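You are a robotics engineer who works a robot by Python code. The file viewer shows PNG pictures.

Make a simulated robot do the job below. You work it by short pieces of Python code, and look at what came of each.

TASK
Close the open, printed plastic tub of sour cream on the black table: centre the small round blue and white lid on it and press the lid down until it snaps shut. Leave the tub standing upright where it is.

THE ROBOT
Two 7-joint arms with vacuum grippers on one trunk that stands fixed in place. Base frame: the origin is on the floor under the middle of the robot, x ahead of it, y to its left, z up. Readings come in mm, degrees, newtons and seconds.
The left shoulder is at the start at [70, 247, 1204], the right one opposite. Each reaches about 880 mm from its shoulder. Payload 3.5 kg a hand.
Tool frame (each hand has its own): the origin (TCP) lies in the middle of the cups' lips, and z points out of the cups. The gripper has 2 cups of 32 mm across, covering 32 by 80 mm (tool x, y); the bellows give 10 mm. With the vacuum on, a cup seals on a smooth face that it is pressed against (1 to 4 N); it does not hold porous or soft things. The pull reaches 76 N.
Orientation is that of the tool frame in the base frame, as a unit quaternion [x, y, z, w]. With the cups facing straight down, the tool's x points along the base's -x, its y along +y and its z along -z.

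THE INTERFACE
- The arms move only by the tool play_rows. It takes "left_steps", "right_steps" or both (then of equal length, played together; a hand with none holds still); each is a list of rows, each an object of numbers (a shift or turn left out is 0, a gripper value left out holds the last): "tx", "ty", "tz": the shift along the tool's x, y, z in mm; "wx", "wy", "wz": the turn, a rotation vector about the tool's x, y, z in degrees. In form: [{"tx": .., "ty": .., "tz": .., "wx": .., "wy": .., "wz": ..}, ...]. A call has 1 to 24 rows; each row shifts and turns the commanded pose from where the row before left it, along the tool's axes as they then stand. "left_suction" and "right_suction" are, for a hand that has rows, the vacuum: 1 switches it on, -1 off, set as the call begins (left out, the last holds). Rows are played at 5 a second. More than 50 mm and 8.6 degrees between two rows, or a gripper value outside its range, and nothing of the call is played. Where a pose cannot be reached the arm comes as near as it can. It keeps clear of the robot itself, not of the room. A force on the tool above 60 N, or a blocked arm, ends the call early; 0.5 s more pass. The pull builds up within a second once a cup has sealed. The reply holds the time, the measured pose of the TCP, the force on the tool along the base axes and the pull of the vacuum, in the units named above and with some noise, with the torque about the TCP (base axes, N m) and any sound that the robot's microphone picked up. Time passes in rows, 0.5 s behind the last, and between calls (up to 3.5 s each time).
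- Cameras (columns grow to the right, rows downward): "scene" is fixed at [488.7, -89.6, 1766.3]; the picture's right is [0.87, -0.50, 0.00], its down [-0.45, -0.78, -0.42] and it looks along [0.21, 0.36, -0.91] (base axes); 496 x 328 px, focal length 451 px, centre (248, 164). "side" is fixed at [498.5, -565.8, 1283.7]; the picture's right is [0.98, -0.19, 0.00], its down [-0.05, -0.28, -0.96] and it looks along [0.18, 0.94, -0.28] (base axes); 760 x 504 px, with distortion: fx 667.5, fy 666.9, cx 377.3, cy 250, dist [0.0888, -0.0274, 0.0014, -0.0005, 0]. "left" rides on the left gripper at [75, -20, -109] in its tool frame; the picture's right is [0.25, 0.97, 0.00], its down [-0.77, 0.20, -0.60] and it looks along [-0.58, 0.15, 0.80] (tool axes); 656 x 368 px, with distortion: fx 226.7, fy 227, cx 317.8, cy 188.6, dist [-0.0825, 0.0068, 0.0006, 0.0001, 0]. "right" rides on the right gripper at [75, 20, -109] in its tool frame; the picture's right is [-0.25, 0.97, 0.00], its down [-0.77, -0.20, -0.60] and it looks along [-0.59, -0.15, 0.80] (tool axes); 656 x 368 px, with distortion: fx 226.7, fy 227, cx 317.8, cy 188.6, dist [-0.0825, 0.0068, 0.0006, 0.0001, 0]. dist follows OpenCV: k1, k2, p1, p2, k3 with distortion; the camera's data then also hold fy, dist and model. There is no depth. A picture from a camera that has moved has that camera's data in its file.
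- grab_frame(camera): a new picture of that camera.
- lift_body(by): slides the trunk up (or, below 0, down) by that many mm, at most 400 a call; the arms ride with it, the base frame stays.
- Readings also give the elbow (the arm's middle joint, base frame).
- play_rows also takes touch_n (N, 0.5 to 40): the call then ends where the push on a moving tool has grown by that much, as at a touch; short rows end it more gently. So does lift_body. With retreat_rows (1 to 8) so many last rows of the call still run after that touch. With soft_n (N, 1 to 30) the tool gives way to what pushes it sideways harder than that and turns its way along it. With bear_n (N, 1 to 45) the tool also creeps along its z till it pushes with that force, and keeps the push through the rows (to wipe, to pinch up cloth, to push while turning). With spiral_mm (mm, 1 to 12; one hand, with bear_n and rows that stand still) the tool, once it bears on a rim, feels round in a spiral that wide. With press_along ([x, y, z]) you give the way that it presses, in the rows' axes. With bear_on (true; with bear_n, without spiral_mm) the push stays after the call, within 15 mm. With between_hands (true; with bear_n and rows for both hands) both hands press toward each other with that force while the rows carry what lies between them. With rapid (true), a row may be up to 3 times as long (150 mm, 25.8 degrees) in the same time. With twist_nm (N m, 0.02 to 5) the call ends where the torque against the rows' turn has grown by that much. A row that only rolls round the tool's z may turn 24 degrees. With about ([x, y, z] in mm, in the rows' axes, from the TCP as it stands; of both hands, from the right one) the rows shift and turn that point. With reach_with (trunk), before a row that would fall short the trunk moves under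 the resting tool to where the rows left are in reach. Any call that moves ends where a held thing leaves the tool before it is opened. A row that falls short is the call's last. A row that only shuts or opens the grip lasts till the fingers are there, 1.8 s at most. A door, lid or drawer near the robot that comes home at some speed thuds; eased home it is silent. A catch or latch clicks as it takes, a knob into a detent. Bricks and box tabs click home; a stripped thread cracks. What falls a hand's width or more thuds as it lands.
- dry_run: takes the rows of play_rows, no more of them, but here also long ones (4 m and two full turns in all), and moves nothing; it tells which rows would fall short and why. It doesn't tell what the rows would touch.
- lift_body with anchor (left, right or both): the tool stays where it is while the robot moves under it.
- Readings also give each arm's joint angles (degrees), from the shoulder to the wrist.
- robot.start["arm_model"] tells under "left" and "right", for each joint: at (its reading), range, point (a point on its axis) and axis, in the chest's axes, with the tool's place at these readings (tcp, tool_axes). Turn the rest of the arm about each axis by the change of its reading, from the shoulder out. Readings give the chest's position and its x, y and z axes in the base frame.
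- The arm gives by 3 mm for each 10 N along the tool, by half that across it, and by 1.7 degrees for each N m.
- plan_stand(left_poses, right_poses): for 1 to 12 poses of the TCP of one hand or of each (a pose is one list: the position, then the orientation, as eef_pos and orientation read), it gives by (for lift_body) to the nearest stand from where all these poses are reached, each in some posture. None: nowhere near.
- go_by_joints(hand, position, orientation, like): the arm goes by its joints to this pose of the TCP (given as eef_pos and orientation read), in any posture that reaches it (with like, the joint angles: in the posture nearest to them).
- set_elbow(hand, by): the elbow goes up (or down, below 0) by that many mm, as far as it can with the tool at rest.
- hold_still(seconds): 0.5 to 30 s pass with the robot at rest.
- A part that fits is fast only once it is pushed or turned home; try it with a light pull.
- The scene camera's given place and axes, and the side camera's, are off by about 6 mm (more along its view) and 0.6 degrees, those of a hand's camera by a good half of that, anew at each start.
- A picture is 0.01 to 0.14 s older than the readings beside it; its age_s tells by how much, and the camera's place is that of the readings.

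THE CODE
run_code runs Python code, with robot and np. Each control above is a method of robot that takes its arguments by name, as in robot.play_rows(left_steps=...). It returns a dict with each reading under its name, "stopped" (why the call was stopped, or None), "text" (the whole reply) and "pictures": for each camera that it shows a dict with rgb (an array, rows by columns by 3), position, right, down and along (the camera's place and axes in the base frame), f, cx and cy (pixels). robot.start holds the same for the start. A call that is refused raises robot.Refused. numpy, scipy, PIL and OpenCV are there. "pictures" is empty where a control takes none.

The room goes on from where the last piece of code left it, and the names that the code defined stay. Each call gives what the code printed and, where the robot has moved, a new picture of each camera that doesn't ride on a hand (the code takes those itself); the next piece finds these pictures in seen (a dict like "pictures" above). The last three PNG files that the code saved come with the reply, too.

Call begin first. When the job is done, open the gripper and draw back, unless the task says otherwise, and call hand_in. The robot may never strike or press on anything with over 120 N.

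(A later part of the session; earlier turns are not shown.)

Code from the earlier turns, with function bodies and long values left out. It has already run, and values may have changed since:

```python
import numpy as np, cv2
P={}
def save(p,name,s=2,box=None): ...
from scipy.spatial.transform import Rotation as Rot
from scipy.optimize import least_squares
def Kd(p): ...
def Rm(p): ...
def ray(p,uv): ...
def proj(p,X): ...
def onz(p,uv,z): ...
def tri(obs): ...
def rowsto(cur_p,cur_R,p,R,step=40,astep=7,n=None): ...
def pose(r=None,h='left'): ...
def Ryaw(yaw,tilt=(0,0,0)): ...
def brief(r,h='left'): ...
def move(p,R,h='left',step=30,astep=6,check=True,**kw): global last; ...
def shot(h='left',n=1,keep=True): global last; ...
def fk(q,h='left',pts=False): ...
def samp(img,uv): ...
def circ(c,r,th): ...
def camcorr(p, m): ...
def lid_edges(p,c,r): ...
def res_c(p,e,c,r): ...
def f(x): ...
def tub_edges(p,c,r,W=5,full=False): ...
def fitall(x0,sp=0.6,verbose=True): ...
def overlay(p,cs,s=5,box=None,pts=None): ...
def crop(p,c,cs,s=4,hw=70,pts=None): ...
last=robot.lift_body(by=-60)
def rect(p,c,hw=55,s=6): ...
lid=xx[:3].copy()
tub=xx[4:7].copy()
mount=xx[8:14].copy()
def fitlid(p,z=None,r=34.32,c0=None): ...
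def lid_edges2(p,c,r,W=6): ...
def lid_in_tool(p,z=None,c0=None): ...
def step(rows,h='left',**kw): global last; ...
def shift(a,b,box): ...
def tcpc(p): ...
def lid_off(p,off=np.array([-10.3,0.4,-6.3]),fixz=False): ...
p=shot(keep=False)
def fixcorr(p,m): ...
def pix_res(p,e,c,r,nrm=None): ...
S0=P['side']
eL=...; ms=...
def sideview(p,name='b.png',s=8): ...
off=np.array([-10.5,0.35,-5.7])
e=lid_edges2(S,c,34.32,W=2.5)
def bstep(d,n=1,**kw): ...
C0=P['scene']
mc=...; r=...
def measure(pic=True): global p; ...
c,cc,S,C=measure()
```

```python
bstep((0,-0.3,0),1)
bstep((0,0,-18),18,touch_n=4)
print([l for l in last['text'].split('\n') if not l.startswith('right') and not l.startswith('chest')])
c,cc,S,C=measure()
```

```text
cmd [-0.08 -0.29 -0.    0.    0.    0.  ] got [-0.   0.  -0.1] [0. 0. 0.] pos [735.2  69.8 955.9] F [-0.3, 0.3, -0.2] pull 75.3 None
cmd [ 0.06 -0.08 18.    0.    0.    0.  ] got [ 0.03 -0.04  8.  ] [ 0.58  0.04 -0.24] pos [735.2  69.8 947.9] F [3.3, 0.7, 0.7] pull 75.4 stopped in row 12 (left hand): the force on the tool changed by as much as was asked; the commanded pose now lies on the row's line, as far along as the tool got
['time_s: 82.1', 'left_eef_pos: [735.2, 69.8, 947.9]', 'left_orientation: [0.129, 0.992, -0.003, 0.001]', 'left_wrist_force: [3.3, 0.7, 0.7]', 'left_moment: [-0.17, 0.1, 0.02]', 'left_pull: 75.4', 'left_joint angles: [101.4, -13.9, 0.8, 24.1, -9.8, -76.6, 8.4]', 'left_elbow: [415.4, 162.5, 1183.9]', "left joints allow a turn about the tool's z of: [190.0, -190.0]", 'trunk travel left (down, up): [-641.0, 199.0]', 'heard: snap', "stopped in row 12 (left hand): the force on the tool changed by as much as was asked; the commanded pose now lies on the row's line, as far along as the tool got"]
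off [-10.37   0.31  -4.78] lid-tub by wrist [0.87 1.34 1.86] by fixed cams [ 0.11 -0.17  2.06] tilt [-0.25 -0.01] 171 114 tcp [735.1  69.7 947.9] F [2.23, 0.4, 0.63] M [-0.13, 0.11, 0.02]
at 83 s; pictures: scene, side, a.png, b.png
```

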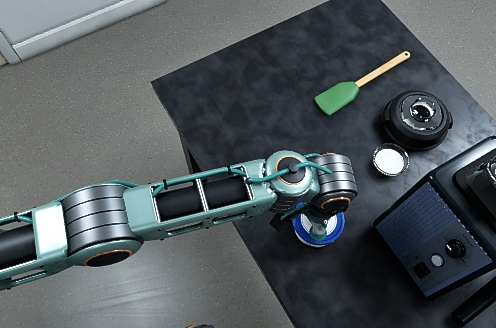

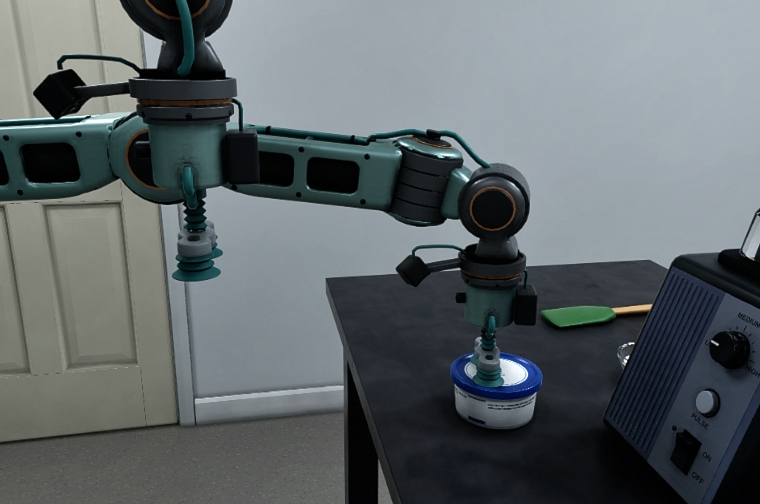

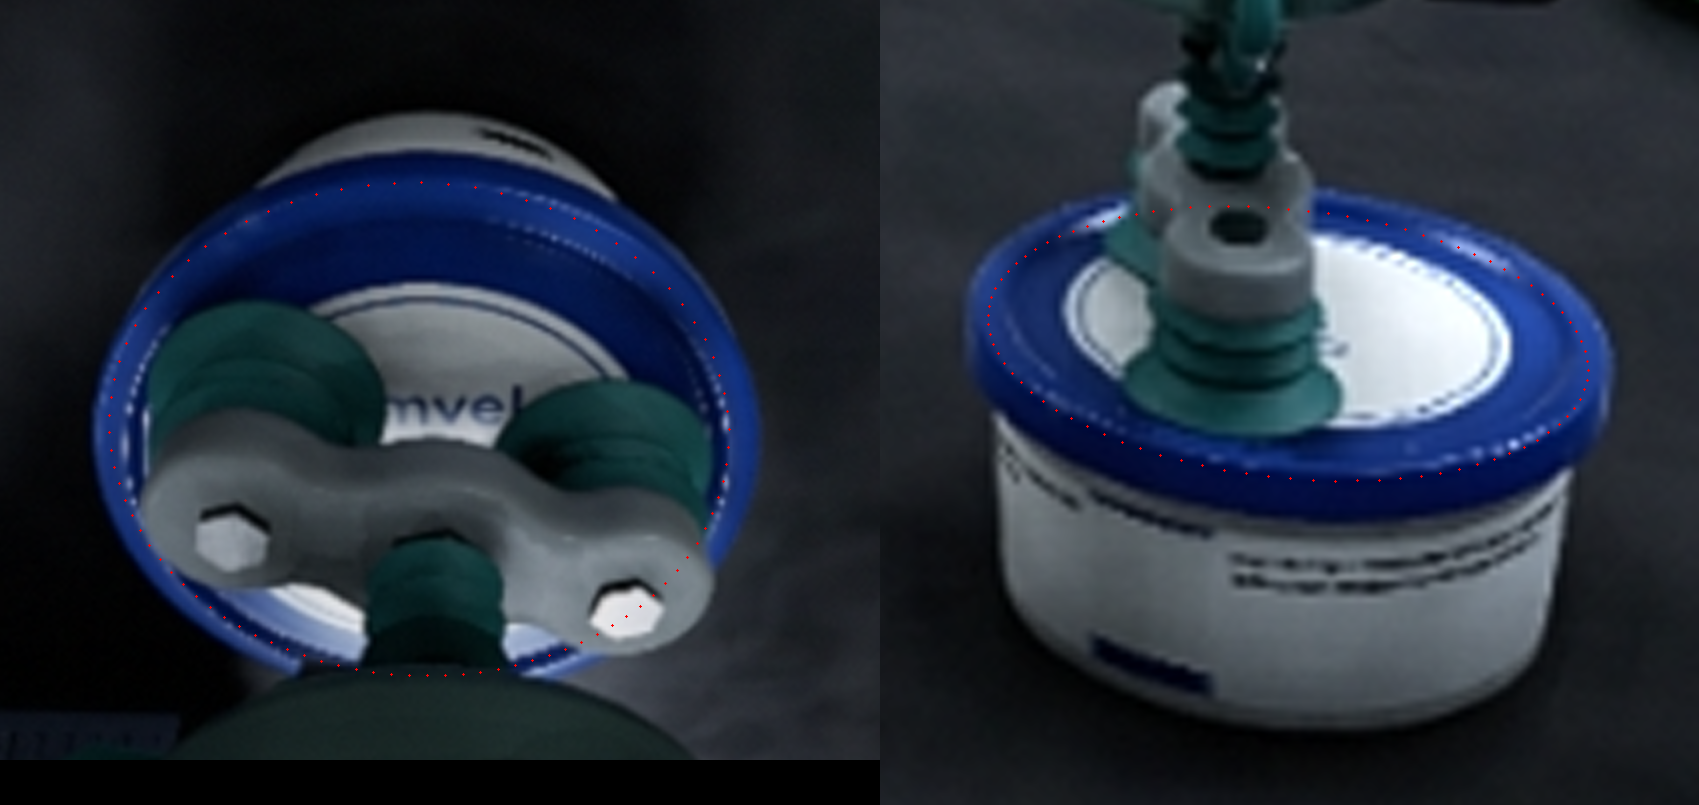

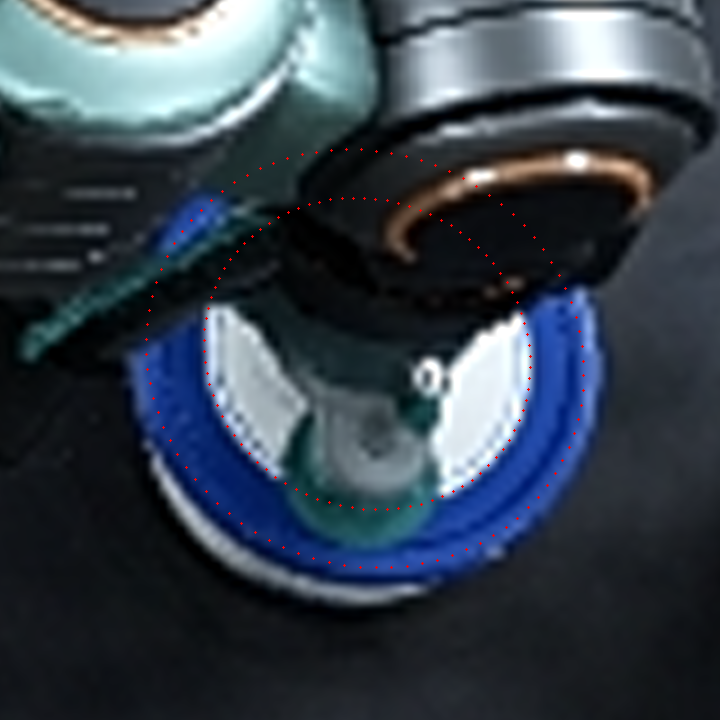

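```python
def heard(r): return [l for l in r['text'].split('\n') if 'heard' in l]
for tn in (8,10,10):
    bstep((0,0,-12),12,touch_n=tn);print(heard(last))
    c,cc,S,C=measure();print(heard(last))
    if last['left_mean force'][2]>27: break
```

```text
cmd [ 0.03  0.04 12.    0.    0.    0.  ] got [0.03 0.1  1.  ] [-0.01 -0.11  0.  ] pos [735.1  69.8 946.9] F [3.0, -0.6, 1.5] pull 75.7 stopped in row 6 (left hand): the force on the tool changed by as much as was asked; the commanded pose now lies on the row's line, as far along as the tool got
[]
off [-10.28   0.38  -5.28] lid-tub by wrist [-0.29  1.1   1.94] by fixed cams [ 0.   -0.28  1.85] tilt [-0.01 -0.18] 171 111 tcp [735.   69.8 946.8] F [2.77, 0.48, 1.75] M [-0.14, 0.1, 0.02]
[]
cmd [ 0.05  0.04 12.    0.    0.    0.  ] got [ 0.01 -1.14  1.3 ] [0. 0. 0.] pos [734.7  68.7 945.5] F [3.4, -0.5, 2.4] pull 76.0 stopped in row 8 (left hand): the force on the tool changed by as much as was asked; the commanded pose now lies on the row's line, as far along as the tool got
[]
off [-10.15   0.58  -5.77] lid-tub by wrist [ 0.93 -0.36  2.93] by fixed cams [ 0.82 -0.18  1.66] tilt [ 0.15 -0.25] 171 115 tcp [734.7  68.7 945.4] F [2.93, -0.1, 2.05] M [-0.11, 0.06, -0.03]
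[]
cmd [ 0.05  0.04 12.    0.    0.    0.  ] got [ 0.68 -0.18  0.6 ] [0. 0. 0.] pos [734.   68.7 944.8] F [2.7, -1.3, 1.4] pull 75.6 stopped in row 8 (left hand): the force on the tool changed by as much as was asked; the commanded pose now lies on the row's line, as far along as the tool got
[]
off [-10.32   0.51  -6.65] lid-tub by wrist [-0.92 -0.47  1.21] by fixed cams [ 0.14 -0.17  1.62] tilt [ 0.24 -0.31] 172 114 tcp [734.   68.7 944.8] F [2.95, 0.11, 1.63] M [-0.12, 0.13, -0.03]
[]
at 90 s; pictures: scene, side, a.png, b.png
```

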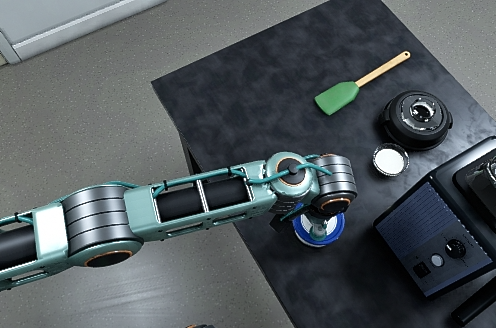

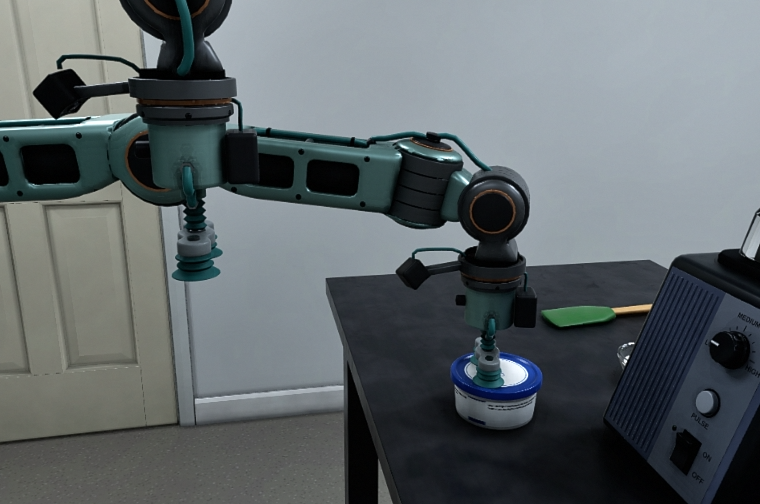

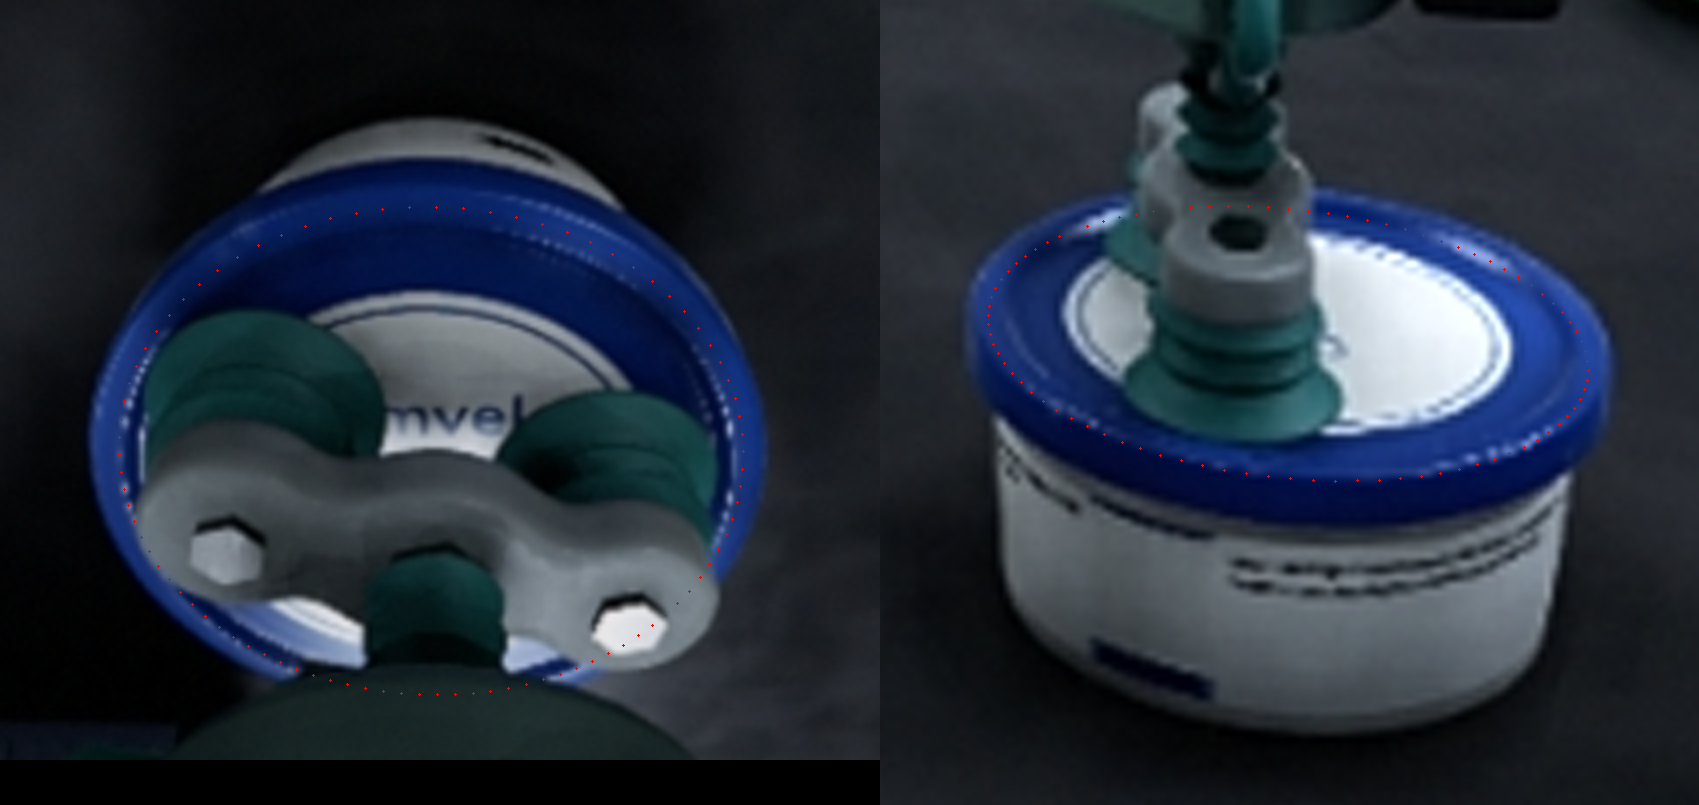

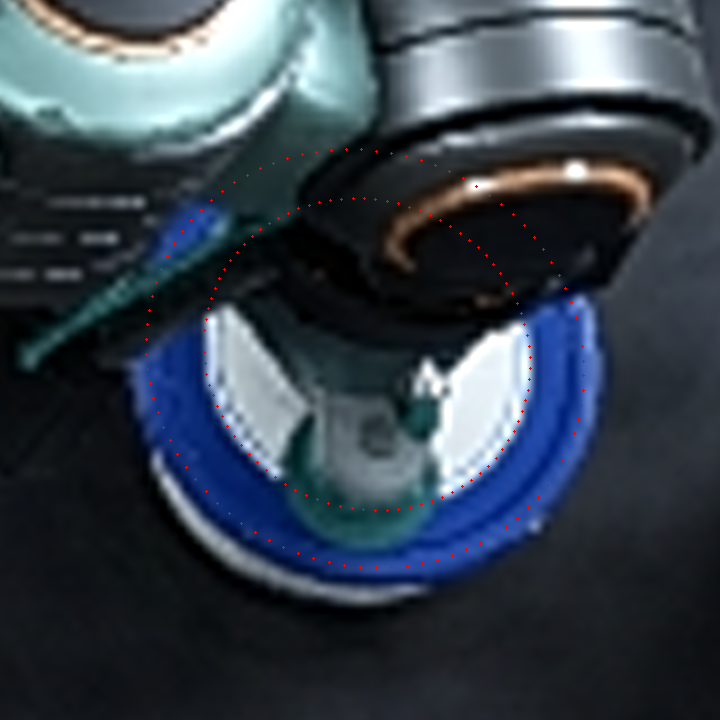

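```python
step([{'tz':0}]*15,bear_n=28)
print(last['text'])
c,cc,S,C=measure();print(heard(last))
```

```text
cmd [0 0 0 0 0 0] got [0.01 0.33 5.6 ] [ 0.08 -0.24  0.  ] pos [734.1  69.  939.2] F [10.0, -0.4, 26.1] pull 75.5 None
time_s: 93.7
left_eef_pos: [734.1, 69.0, 939.2]
left_orientation: [0.129, 0.992, -0.003, 0.004]
left_wrist_force: [10.0, -0.4, 26.1]
left_mean force: [7.98, -0.41, 23.39]
left_moment: [-0.12, 0.41, 0.0]
left_pull: 75.5
left_joint angles: [100.0, -13.9, 0.5, 23.3, -9.3, -75.9, 8.0]
left_elbow: [416.1, 158.4, 1174.8]
right_eef_pos: [450.5, -72.6, 1133.8]
right_orientation: [0.001, 1.0, 0.001, 0.001]
right_wrist_force: [0.2, -0.2, -1.1]
right_mean force: [0.04, 0.0, 0.11]
right_moment: [-0.02, 0.03, -0.03]
right_pull: 0.0
right_joint angles: [152.5, 9.0, 50.6, 105.9, 46.6, -52.3, 5.7]
right_elbow: [255.1, -278.8, 1453.1]
left joints allow a turn about the tool's z of: [190.0, -190.0]
trunk travel left (down, up): [-641.0, 199.0]
chest position: [-1.6, 0.1, 1144.8]
chest axes: [[1.0, 0.0, 0.0027], [0.0, 1.0, 0.0005], [-0.0027, -0.0005, 1.0]]
Traceback (most recent call last):
  File "code20", line 10, in <lambda>
    rr=least_squares(lambda x:res_c(q,e,x,34.32),c0,loss='soft_l1',f_scale=.2);c=rr.x
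                              ~~~~~^^^^^^^^^^^^^
  File "code9", line 44, in res_c
    X=onz(p,e,c[2]);d=np.linalg.norm(X-p['position'],axis=1)
  File "code2", line 20, in onz
    v=ray(p,uv); o=np.array(p['position'])
  File "code2", line 11, in ray
    n=cv2.undistortPointsIter(uv,K,d,None,None,(cv2.TERM_CRITERIA_COUNT|cv2.TERM_CRITERIA_EPS,100,1e-9)).reshape(-1,2)
      ~~~~~~~~~~~~~~~~~~~~~~~^^^^^^^^^^^^^^^^^^^^^^^^^^^^^^^^^^^^^^^^^^^^^^^^^^^^^^^^^^^^^^^^^^^^^^^^^^^
cv2.error: OpenCV(4.12.0) /io/opencv/modules/calib3d/src/undistort.dispatch.cpp:347: error: (-215:Assertion failed) CV_IS_MAT(_src) && CV_IS_MAT(_dst) && (_src->rows == 1 || _src->cols == 1) && (_dst->rows == 1 || _dst->cols == 1) && _src->cols + _src->rows - 1 == _dst->rows + _dst->cols - 1 && (CV_MAT_TYPE(_src->type) == CV_32FC2 || CV_MAT_TYPE(_src->type) == CV_64FC2) && (CV_MAT_TYPE(_dst->type) == CV_32FC2 || CV_MAT_TYPE(_dst->type) == CV_64FC2) in function 'cvUndistortPointsInternal'
at 94 s; pictures: scene, side
```

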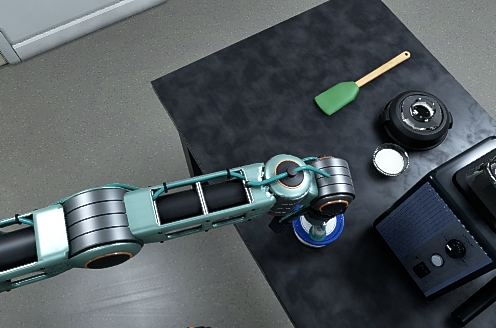

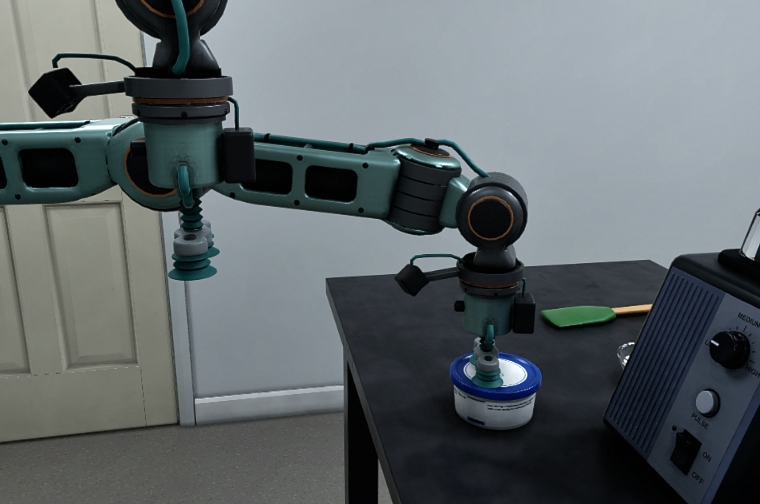

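```python
def fixedmeas(c=None,pic=None):
    c=tub+[0,0,1.6] if c is None else c
    S=fixcorr(robot.grab_frame(camera='side')['pictures']['side'],ms)
    C=fixcorr(robot.grab_frame(camera='scene')['pictures']['scene'],mc)
    cc=c.copy()
    for it in range(2):
        e=lid_edges2(S,cc,34.32,W=2.5);ec=lid_edges2(C,cc,34.32,W=2.5)
        r=least_squares(lambda x:np.r_[pix_res(S,e,x[:3],34.32,x[3:5]),pix_res(C,ec,x[:3],34.32,x[3:5]) if len(ec) else [],(x[:3]-c)*.05],np.r_[cc,0,0],loss='soft_l1',f_scale=.3);cc=r.x[:3]
    print('lid-tub',np.round(cc-tub,2),'tilt',np.round(r.x[3:],2),len(e),len(ec),'tub wall shift px',shift(S0['rgb'],S['rgb'],(450,405,542,434)))
    if pic: save(np.hstack([S0['rgb'][335:440,438:555],S['rgb'][335:440,438:555]]),pic,7)
    return cc
print(last['left_mean force'],last['left_eef_pos'])
fixedmeas(pic='a.png')
step([{'tz':0}]*10,bear_n=2)
print(heard(last),last['left_moment'])
fixedmeas(pic='b.png')
```

```text
[8.22, -0.39, 25.62] [733.2, 68.9, 938.0]
lid-tub [-0.82 -0.11  1.56] tilt [ 0.28 -0.41] 174 108 tub wall shift px (array([-0.53,  0.34]), 0.99)
cmd [0 0 0 0 0 0] got [-0.62  0.78 -0.7 ] [ 0.04  0.34 -0.  ] pos [734.   69.5 938.7] F [1.4, 1.0, 2.7] pull 75.1 None
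[] [-0.16, 0.11, 0.04]
lid-tub [-0.65 -0.19  1.58] tilt [ 0.29 -0.31] 173 112 tub wall shift px (array([-0.46,  0.34]), 0.989)
at 97 s; pictures: scene, side, a.png, b.png
```

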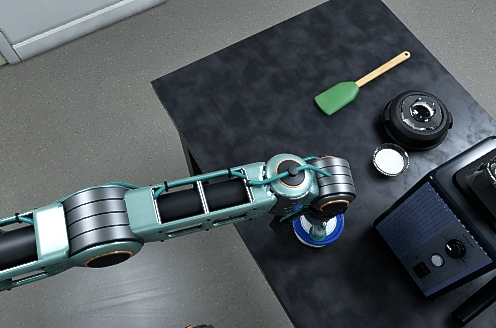

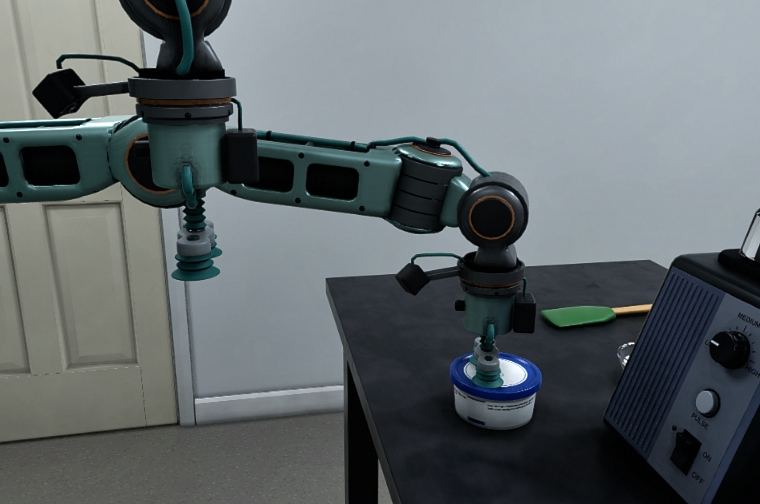

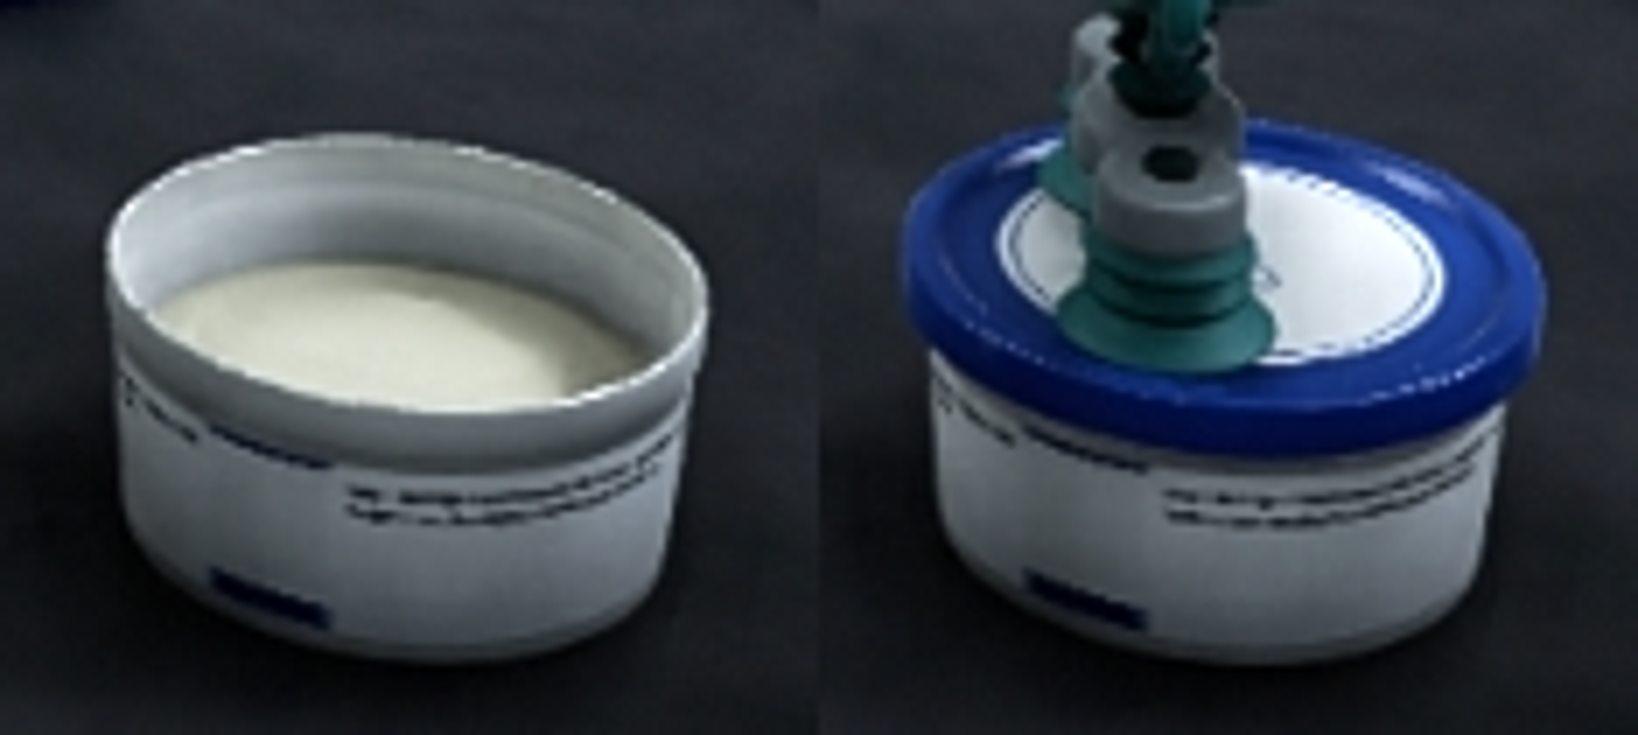

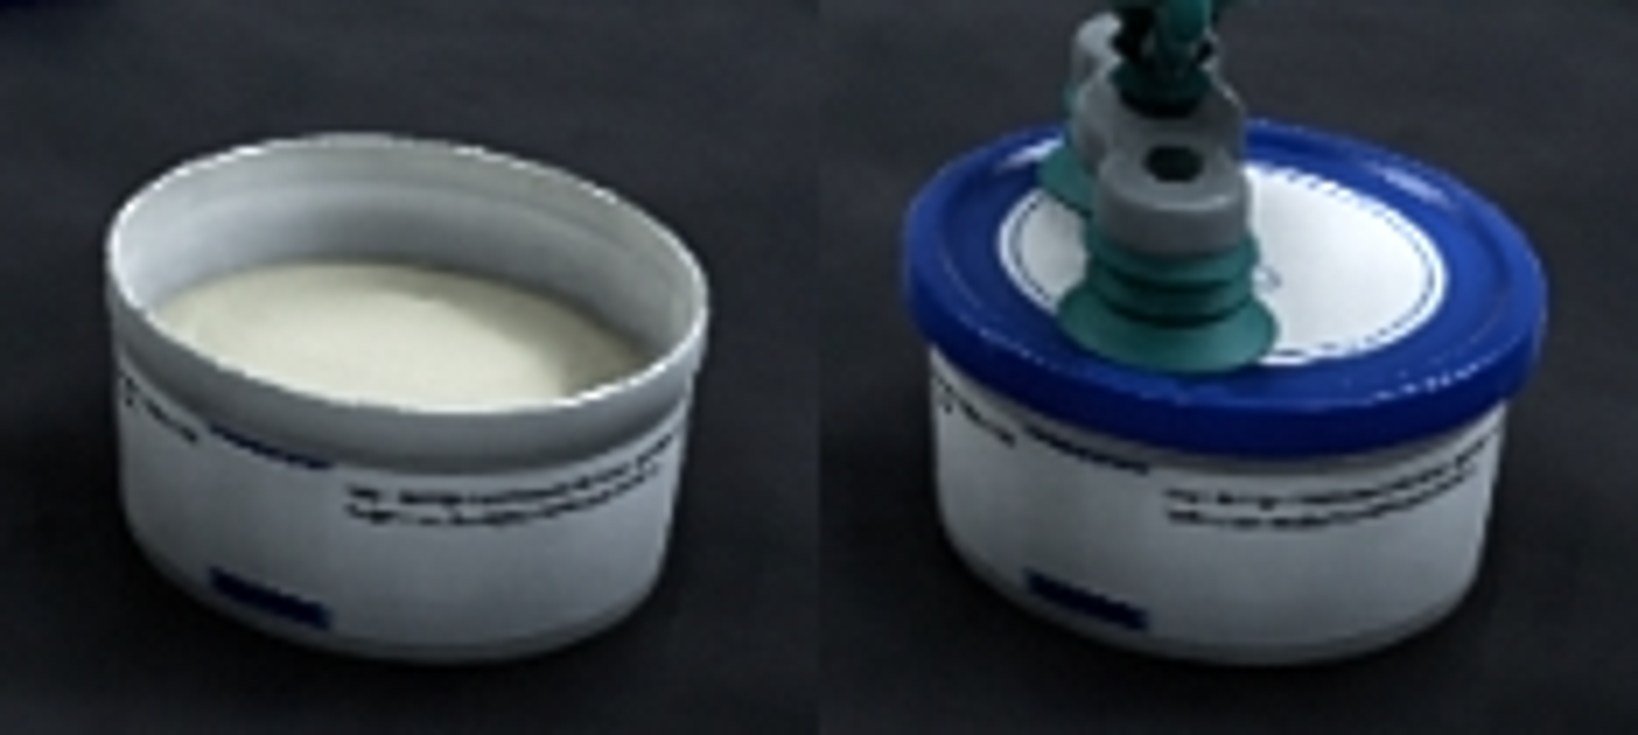

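```python
for k in range(10):
    step([{'tz':-1.5 if k<5 else -1.0}]+[{'tz':0}]*6)
    print('  mean',last['left_mean force'],heard(last));cc=fixedmeas(pic='a.png')
    if last['left_mean force'][2]<-0.9 or cc[2]-tub[2]>2.6: break
```

```text
cmd [ 0.   0.  -1.5  0.   0.   0. ] got [ 0.7  -0.09 -0.6 ] [0. 0. 0.] pos [733.3  69.6 939.3] F [1.7, -0.1, 1.4] pull 75.3 None
  mean [2.62, 0.1, 0.28] []
lid-tub [-1.04 -0.16  1.56] tilt [ 0.32 -0.33] 173 113 tub wall shift px (array([-0.75,  0.35]), 0.988)
cmd [ 0.   0.  -1.5  0.   0.   0. ] got [-1.48  1.42 -0.71] [ 0.13  0.1  -0.  ] pos [735.1  70.6 940. ] F [1.7, -0.1, -0.9] pull 75.4 None
  mean [1.7, 0.13, -1.22] []
lid-tub [-0.43  0.23  1.88] tilt [ 0.12 -0.05] 174 105 tub wall shift px (array([-0.46, -0.25]), 0.99)
at 100 s; pictures: scene, side, a.png
```

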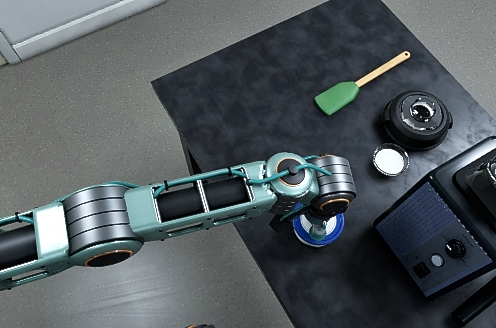

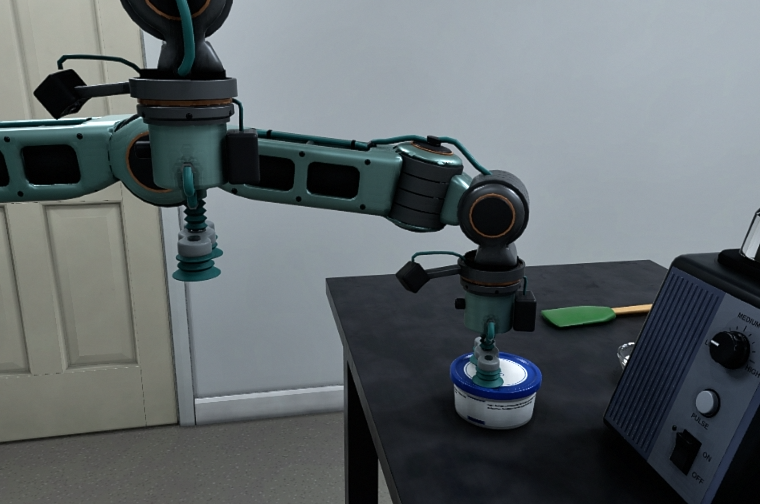

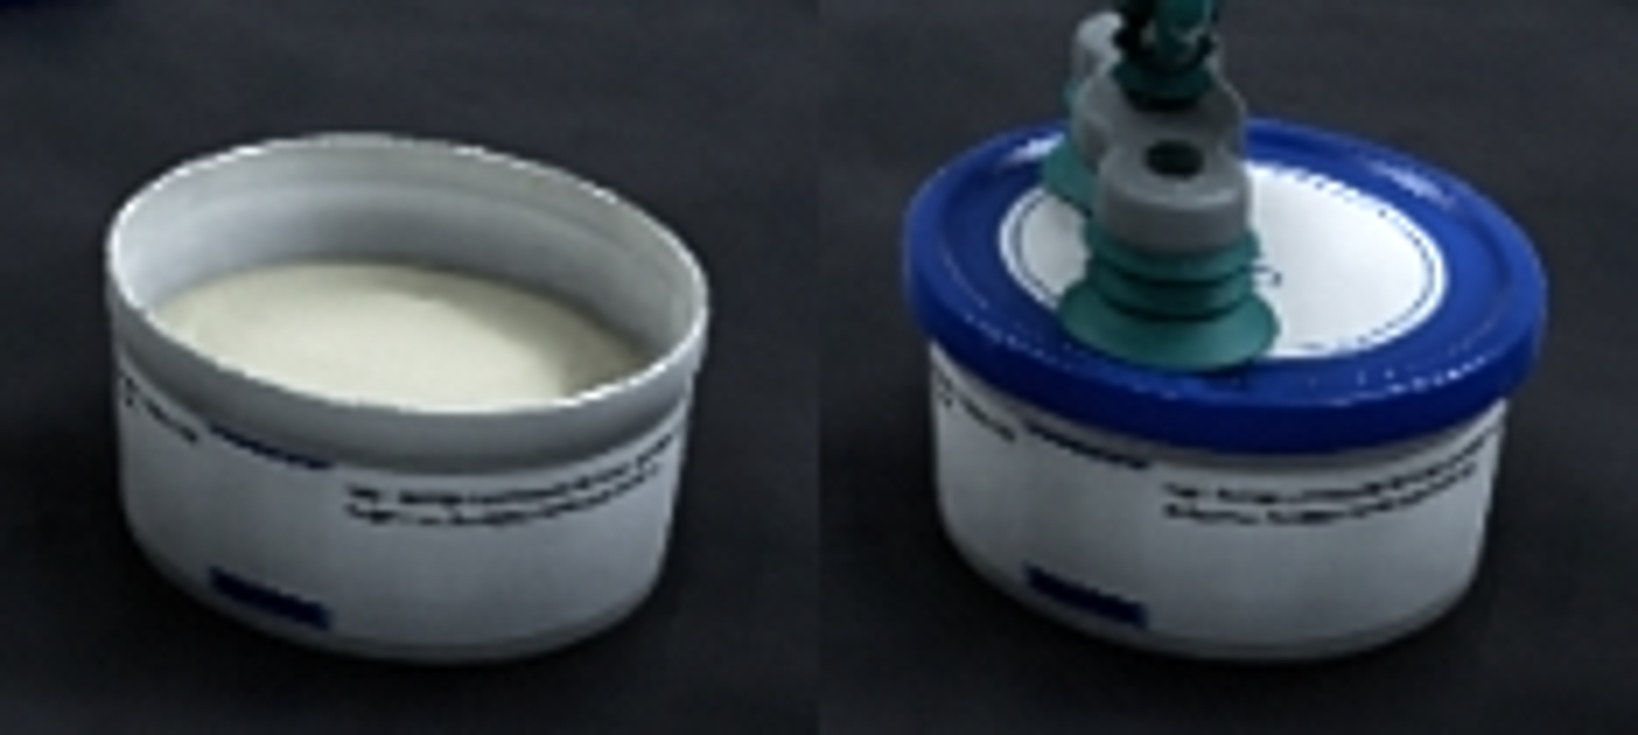

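```python
step([{'tz':0}]*10,bear_n=15);print(heard(last),last['left_mean force']);fixedmeas()
step([{'tz':0}]*8,bear_n=3)
step([{'tz':0}]*8,left_suction=-1);print(heard(last),last['left_mean force'])
assert last['left_pull']<2
step([{'tz':-2}]*10);print(heard(last));fixedmeas()
step([{'tz':-5,'tx':2}]*6);print(heard(last));fixedmeas(pic='a.png')
```

```text
cmd [0 0 0 0 0 0] got [ 0.35 -1.02  0.71] [-0.16 -0.33 -0.11] pos [734.5  69.7 939.3] F [2.1, 0.4, 13.3] pull 75.4 None
[] [4.12, 0.13, 12.92]
lid-tub [-0.62  0.39  1.55] tilt [ 0.31 -0.36] 172 113 tub wall shift px (array([-0.58,  0.03]), 0.995)
cmd [0 0 0 0 0 0] got [-0.03 -0.1   0.  ] [ 0.01  0.11 -0.  ] pos [734.5  69.6 939.3] F [3.2, -0.5, 3.6] pull 76.1 None
cmd [0 0 0 0 0 0] got [-0.06 -0.61 -0.6 ] [-0.4  -0.41  0.47] pos [734.4  69.  939.9] F [-1.1, 0.2, 5.3] pull 0.1 None
[] [-0.15, 0.44, 5.37]
cmd [  0   0 -20   0   0   0] got [ -1.03  -0.47 -17.49] [0.05 0.34 0.11] pos [735.1  68.3 957.4] F [-0.6, -0.4, -0.4] pull 0.0 None
[]
lid-tub [-0.13 -1.33  1.87] tilt [ 0.22 -0.17] 189 114 tub wall shift px (array([0.34, 0.59]), 0.987)
cmd [ 12   0 -30   0   0   0] got [ 13.8   -0.68 -28.76] [-0.11  0.02  0.  ] pos [721.5  71.3 986.1] F [0.3, 0.3, 0.8] pull 0.0 None
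[]
lid-tub [-0.11 -1.22  1.79] tilt [ 0.04 -0.13] 240 129 tub wall shift px (array([0.36, 0.58]), 0.987)
at 110 s; pictures: scene, side, a.png
```

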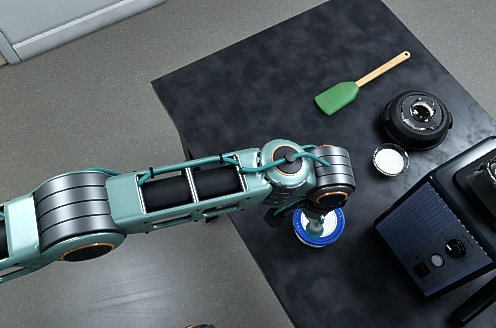

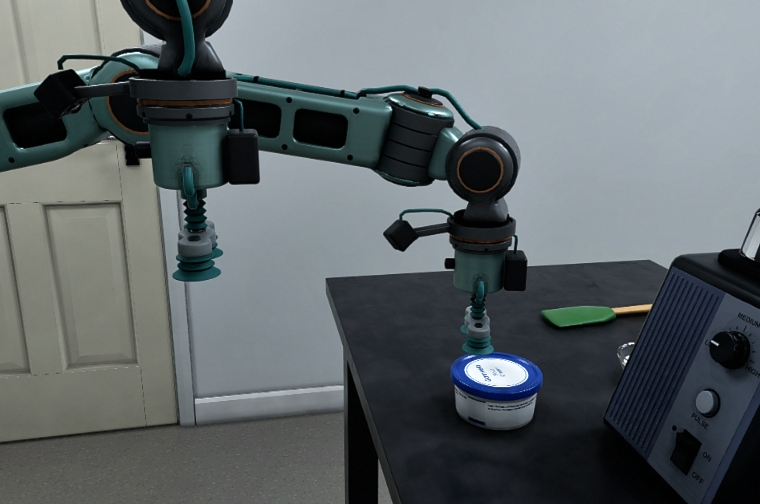

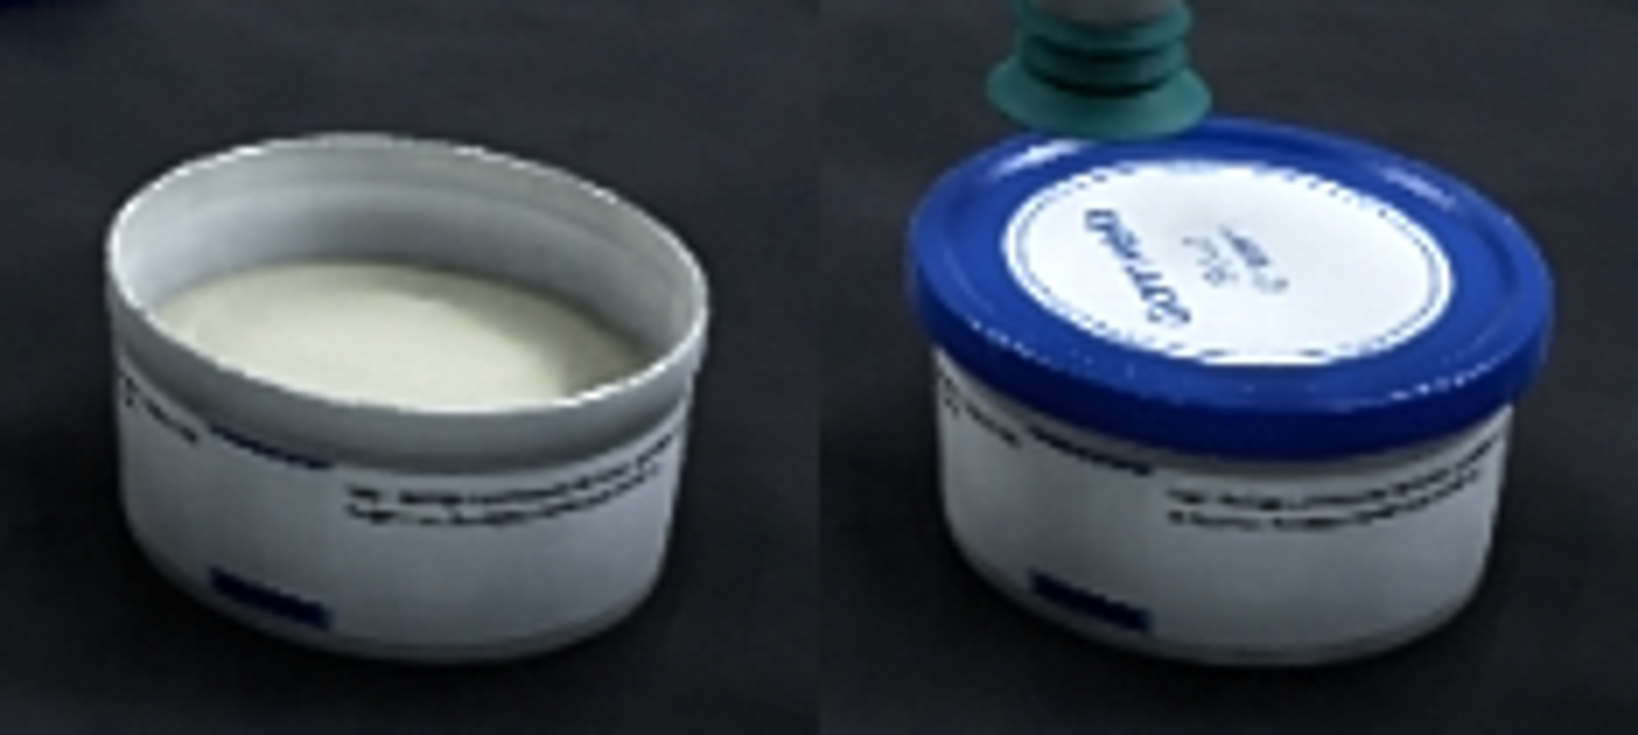

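```python
move((670,170,1020),Ryaw(0),step=20)
p=shot(keep=False);save(p,'b.png',4,(80,70,340,260))
move((560,290,1090),Ryaw(0),step=25)
last=robot.hold_still(seconds=2);print(heard(last),last['left_pull'],last['right_pull'])
fixedmeas(pic='a.png')
C=robot.grab_frame(camera='scene')['pictures']['scene']
save(np.hstack([C0['rgb'][:,150:],C['rgb'][:,150:]]),'c.png',2.2)
```

```text
t 111.6 pos [ 670.3  172.  1020.2] rot [-0.11 -0.11  0.23] F [0.2, 0.2, 0.3] M [0.0, 0.01, -0.01] pull 0.0 stop None chest [-0.2, 0.0, 1145.8] J [129.0, -7.1, -0.7, 67.7, -10.7, -60.5, 14.7]
t 114.2 pos [ 560.6  290.2 1091.7] rot [-0.23 -0.23  0.23] F [0.7, 0.6, 0.1] M [0.02, 0.02, 0.01] pull 0.1 stop None chest [-0.9, 0.3, 1145.8] J [150.5, -2.3, -12.2, 95.3, -14.5, -55.1, 2.6]
[] 0.0 0.1
lid-tub [-0.02 -1.07  1.7 ] tilt [ 0.07 -0.11] 240 240 tub wall shift px (array([0.46, 0.54]), 0.99)
at 116 s; pictures: scene, side, b.png, a.png, c.png
```

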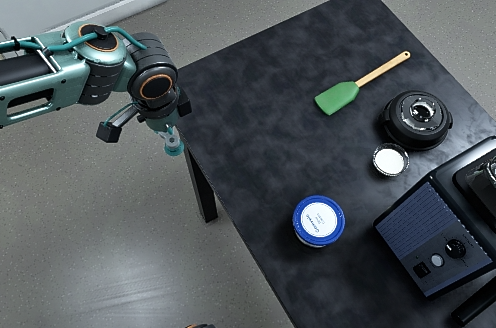

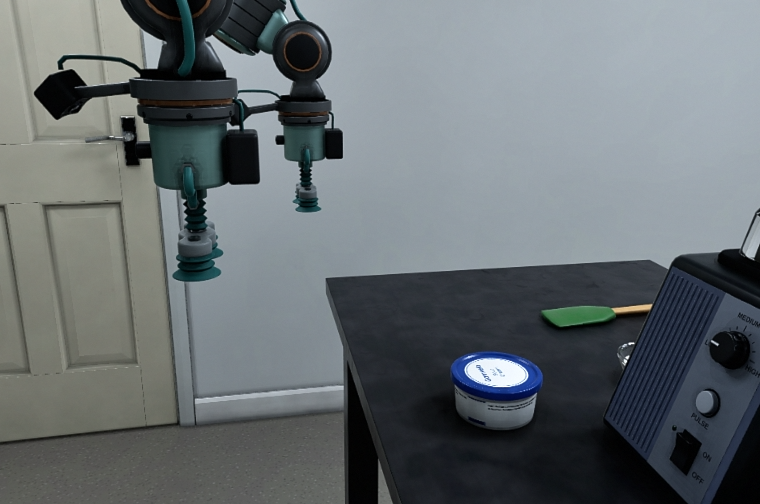

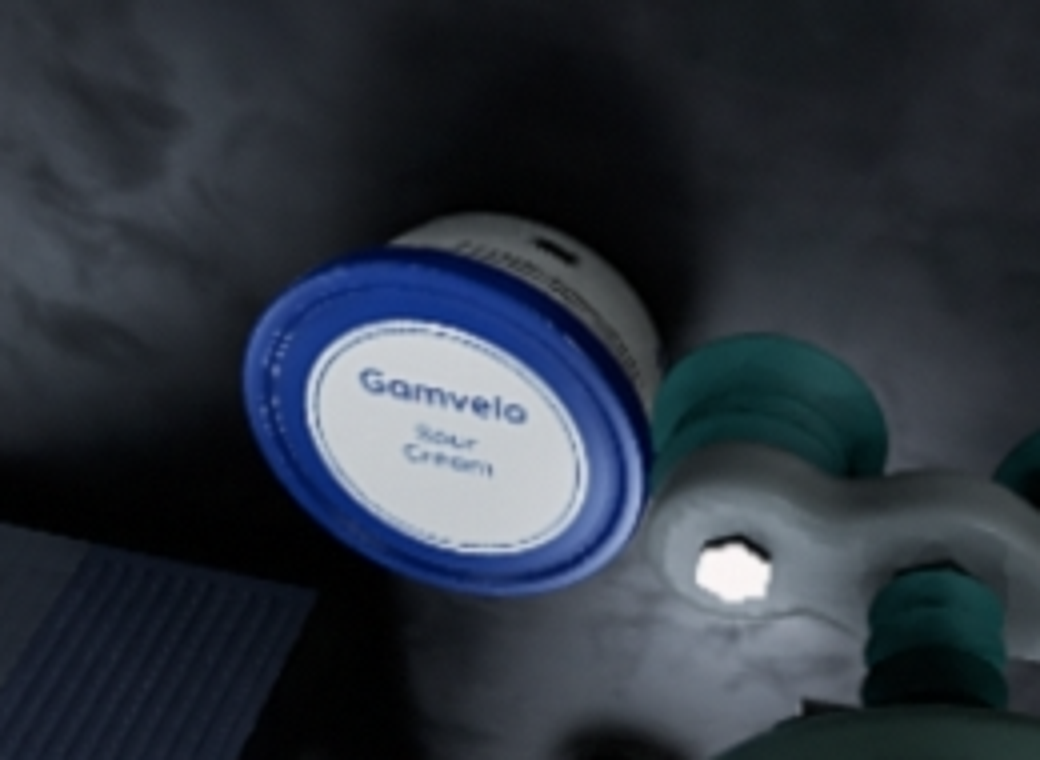

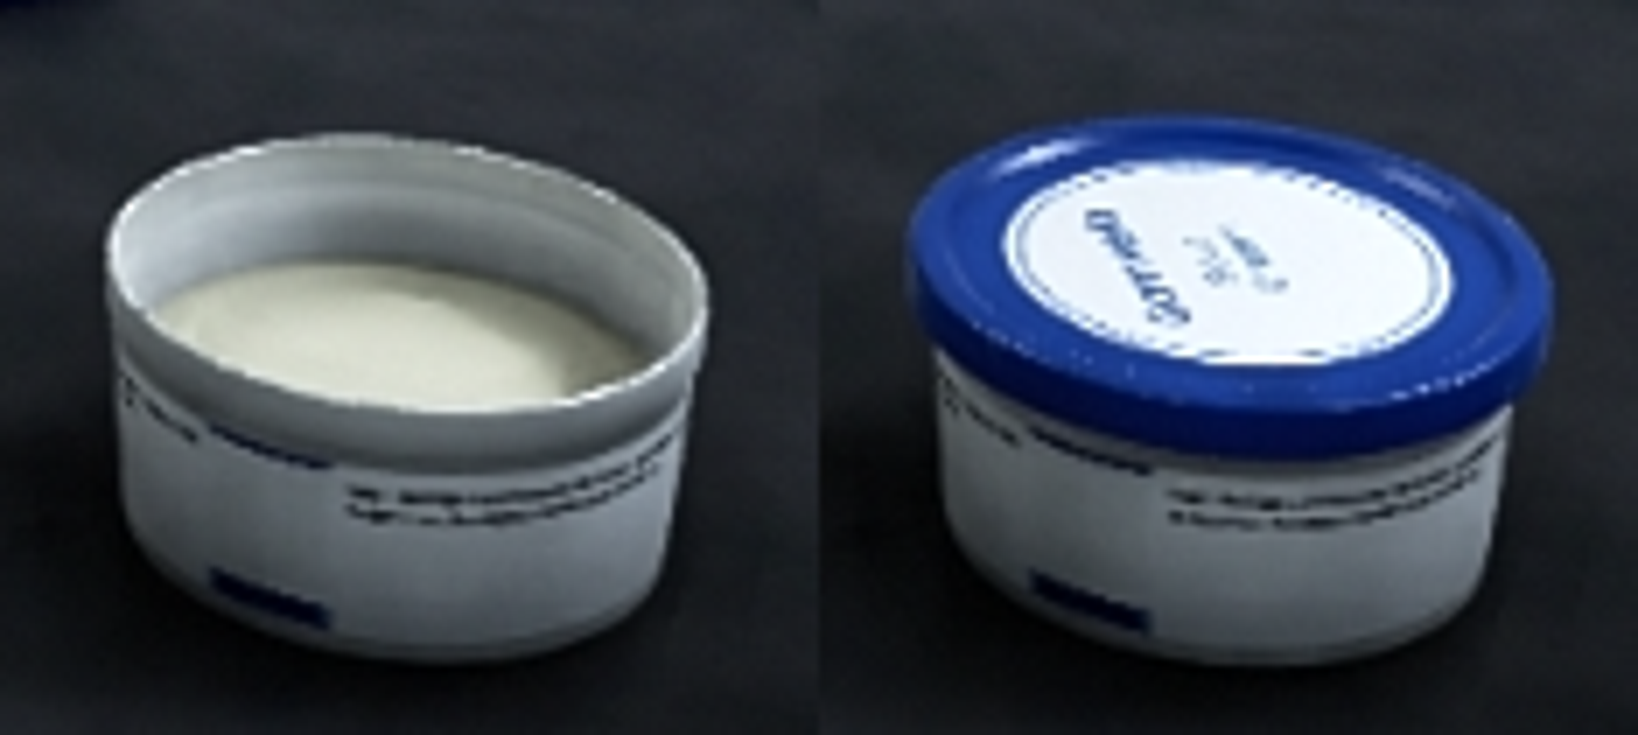

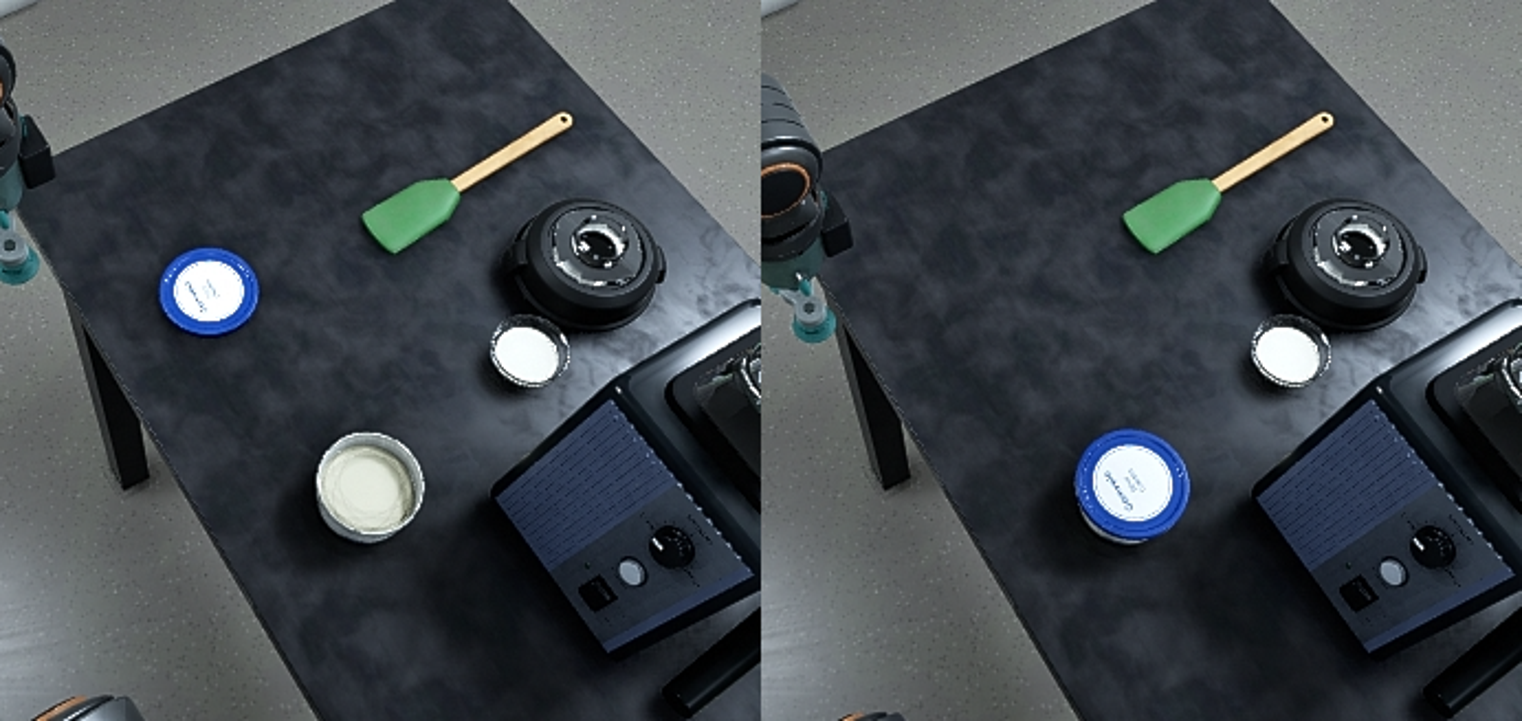

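Request:
hand_in()

```text
Handed in.
```

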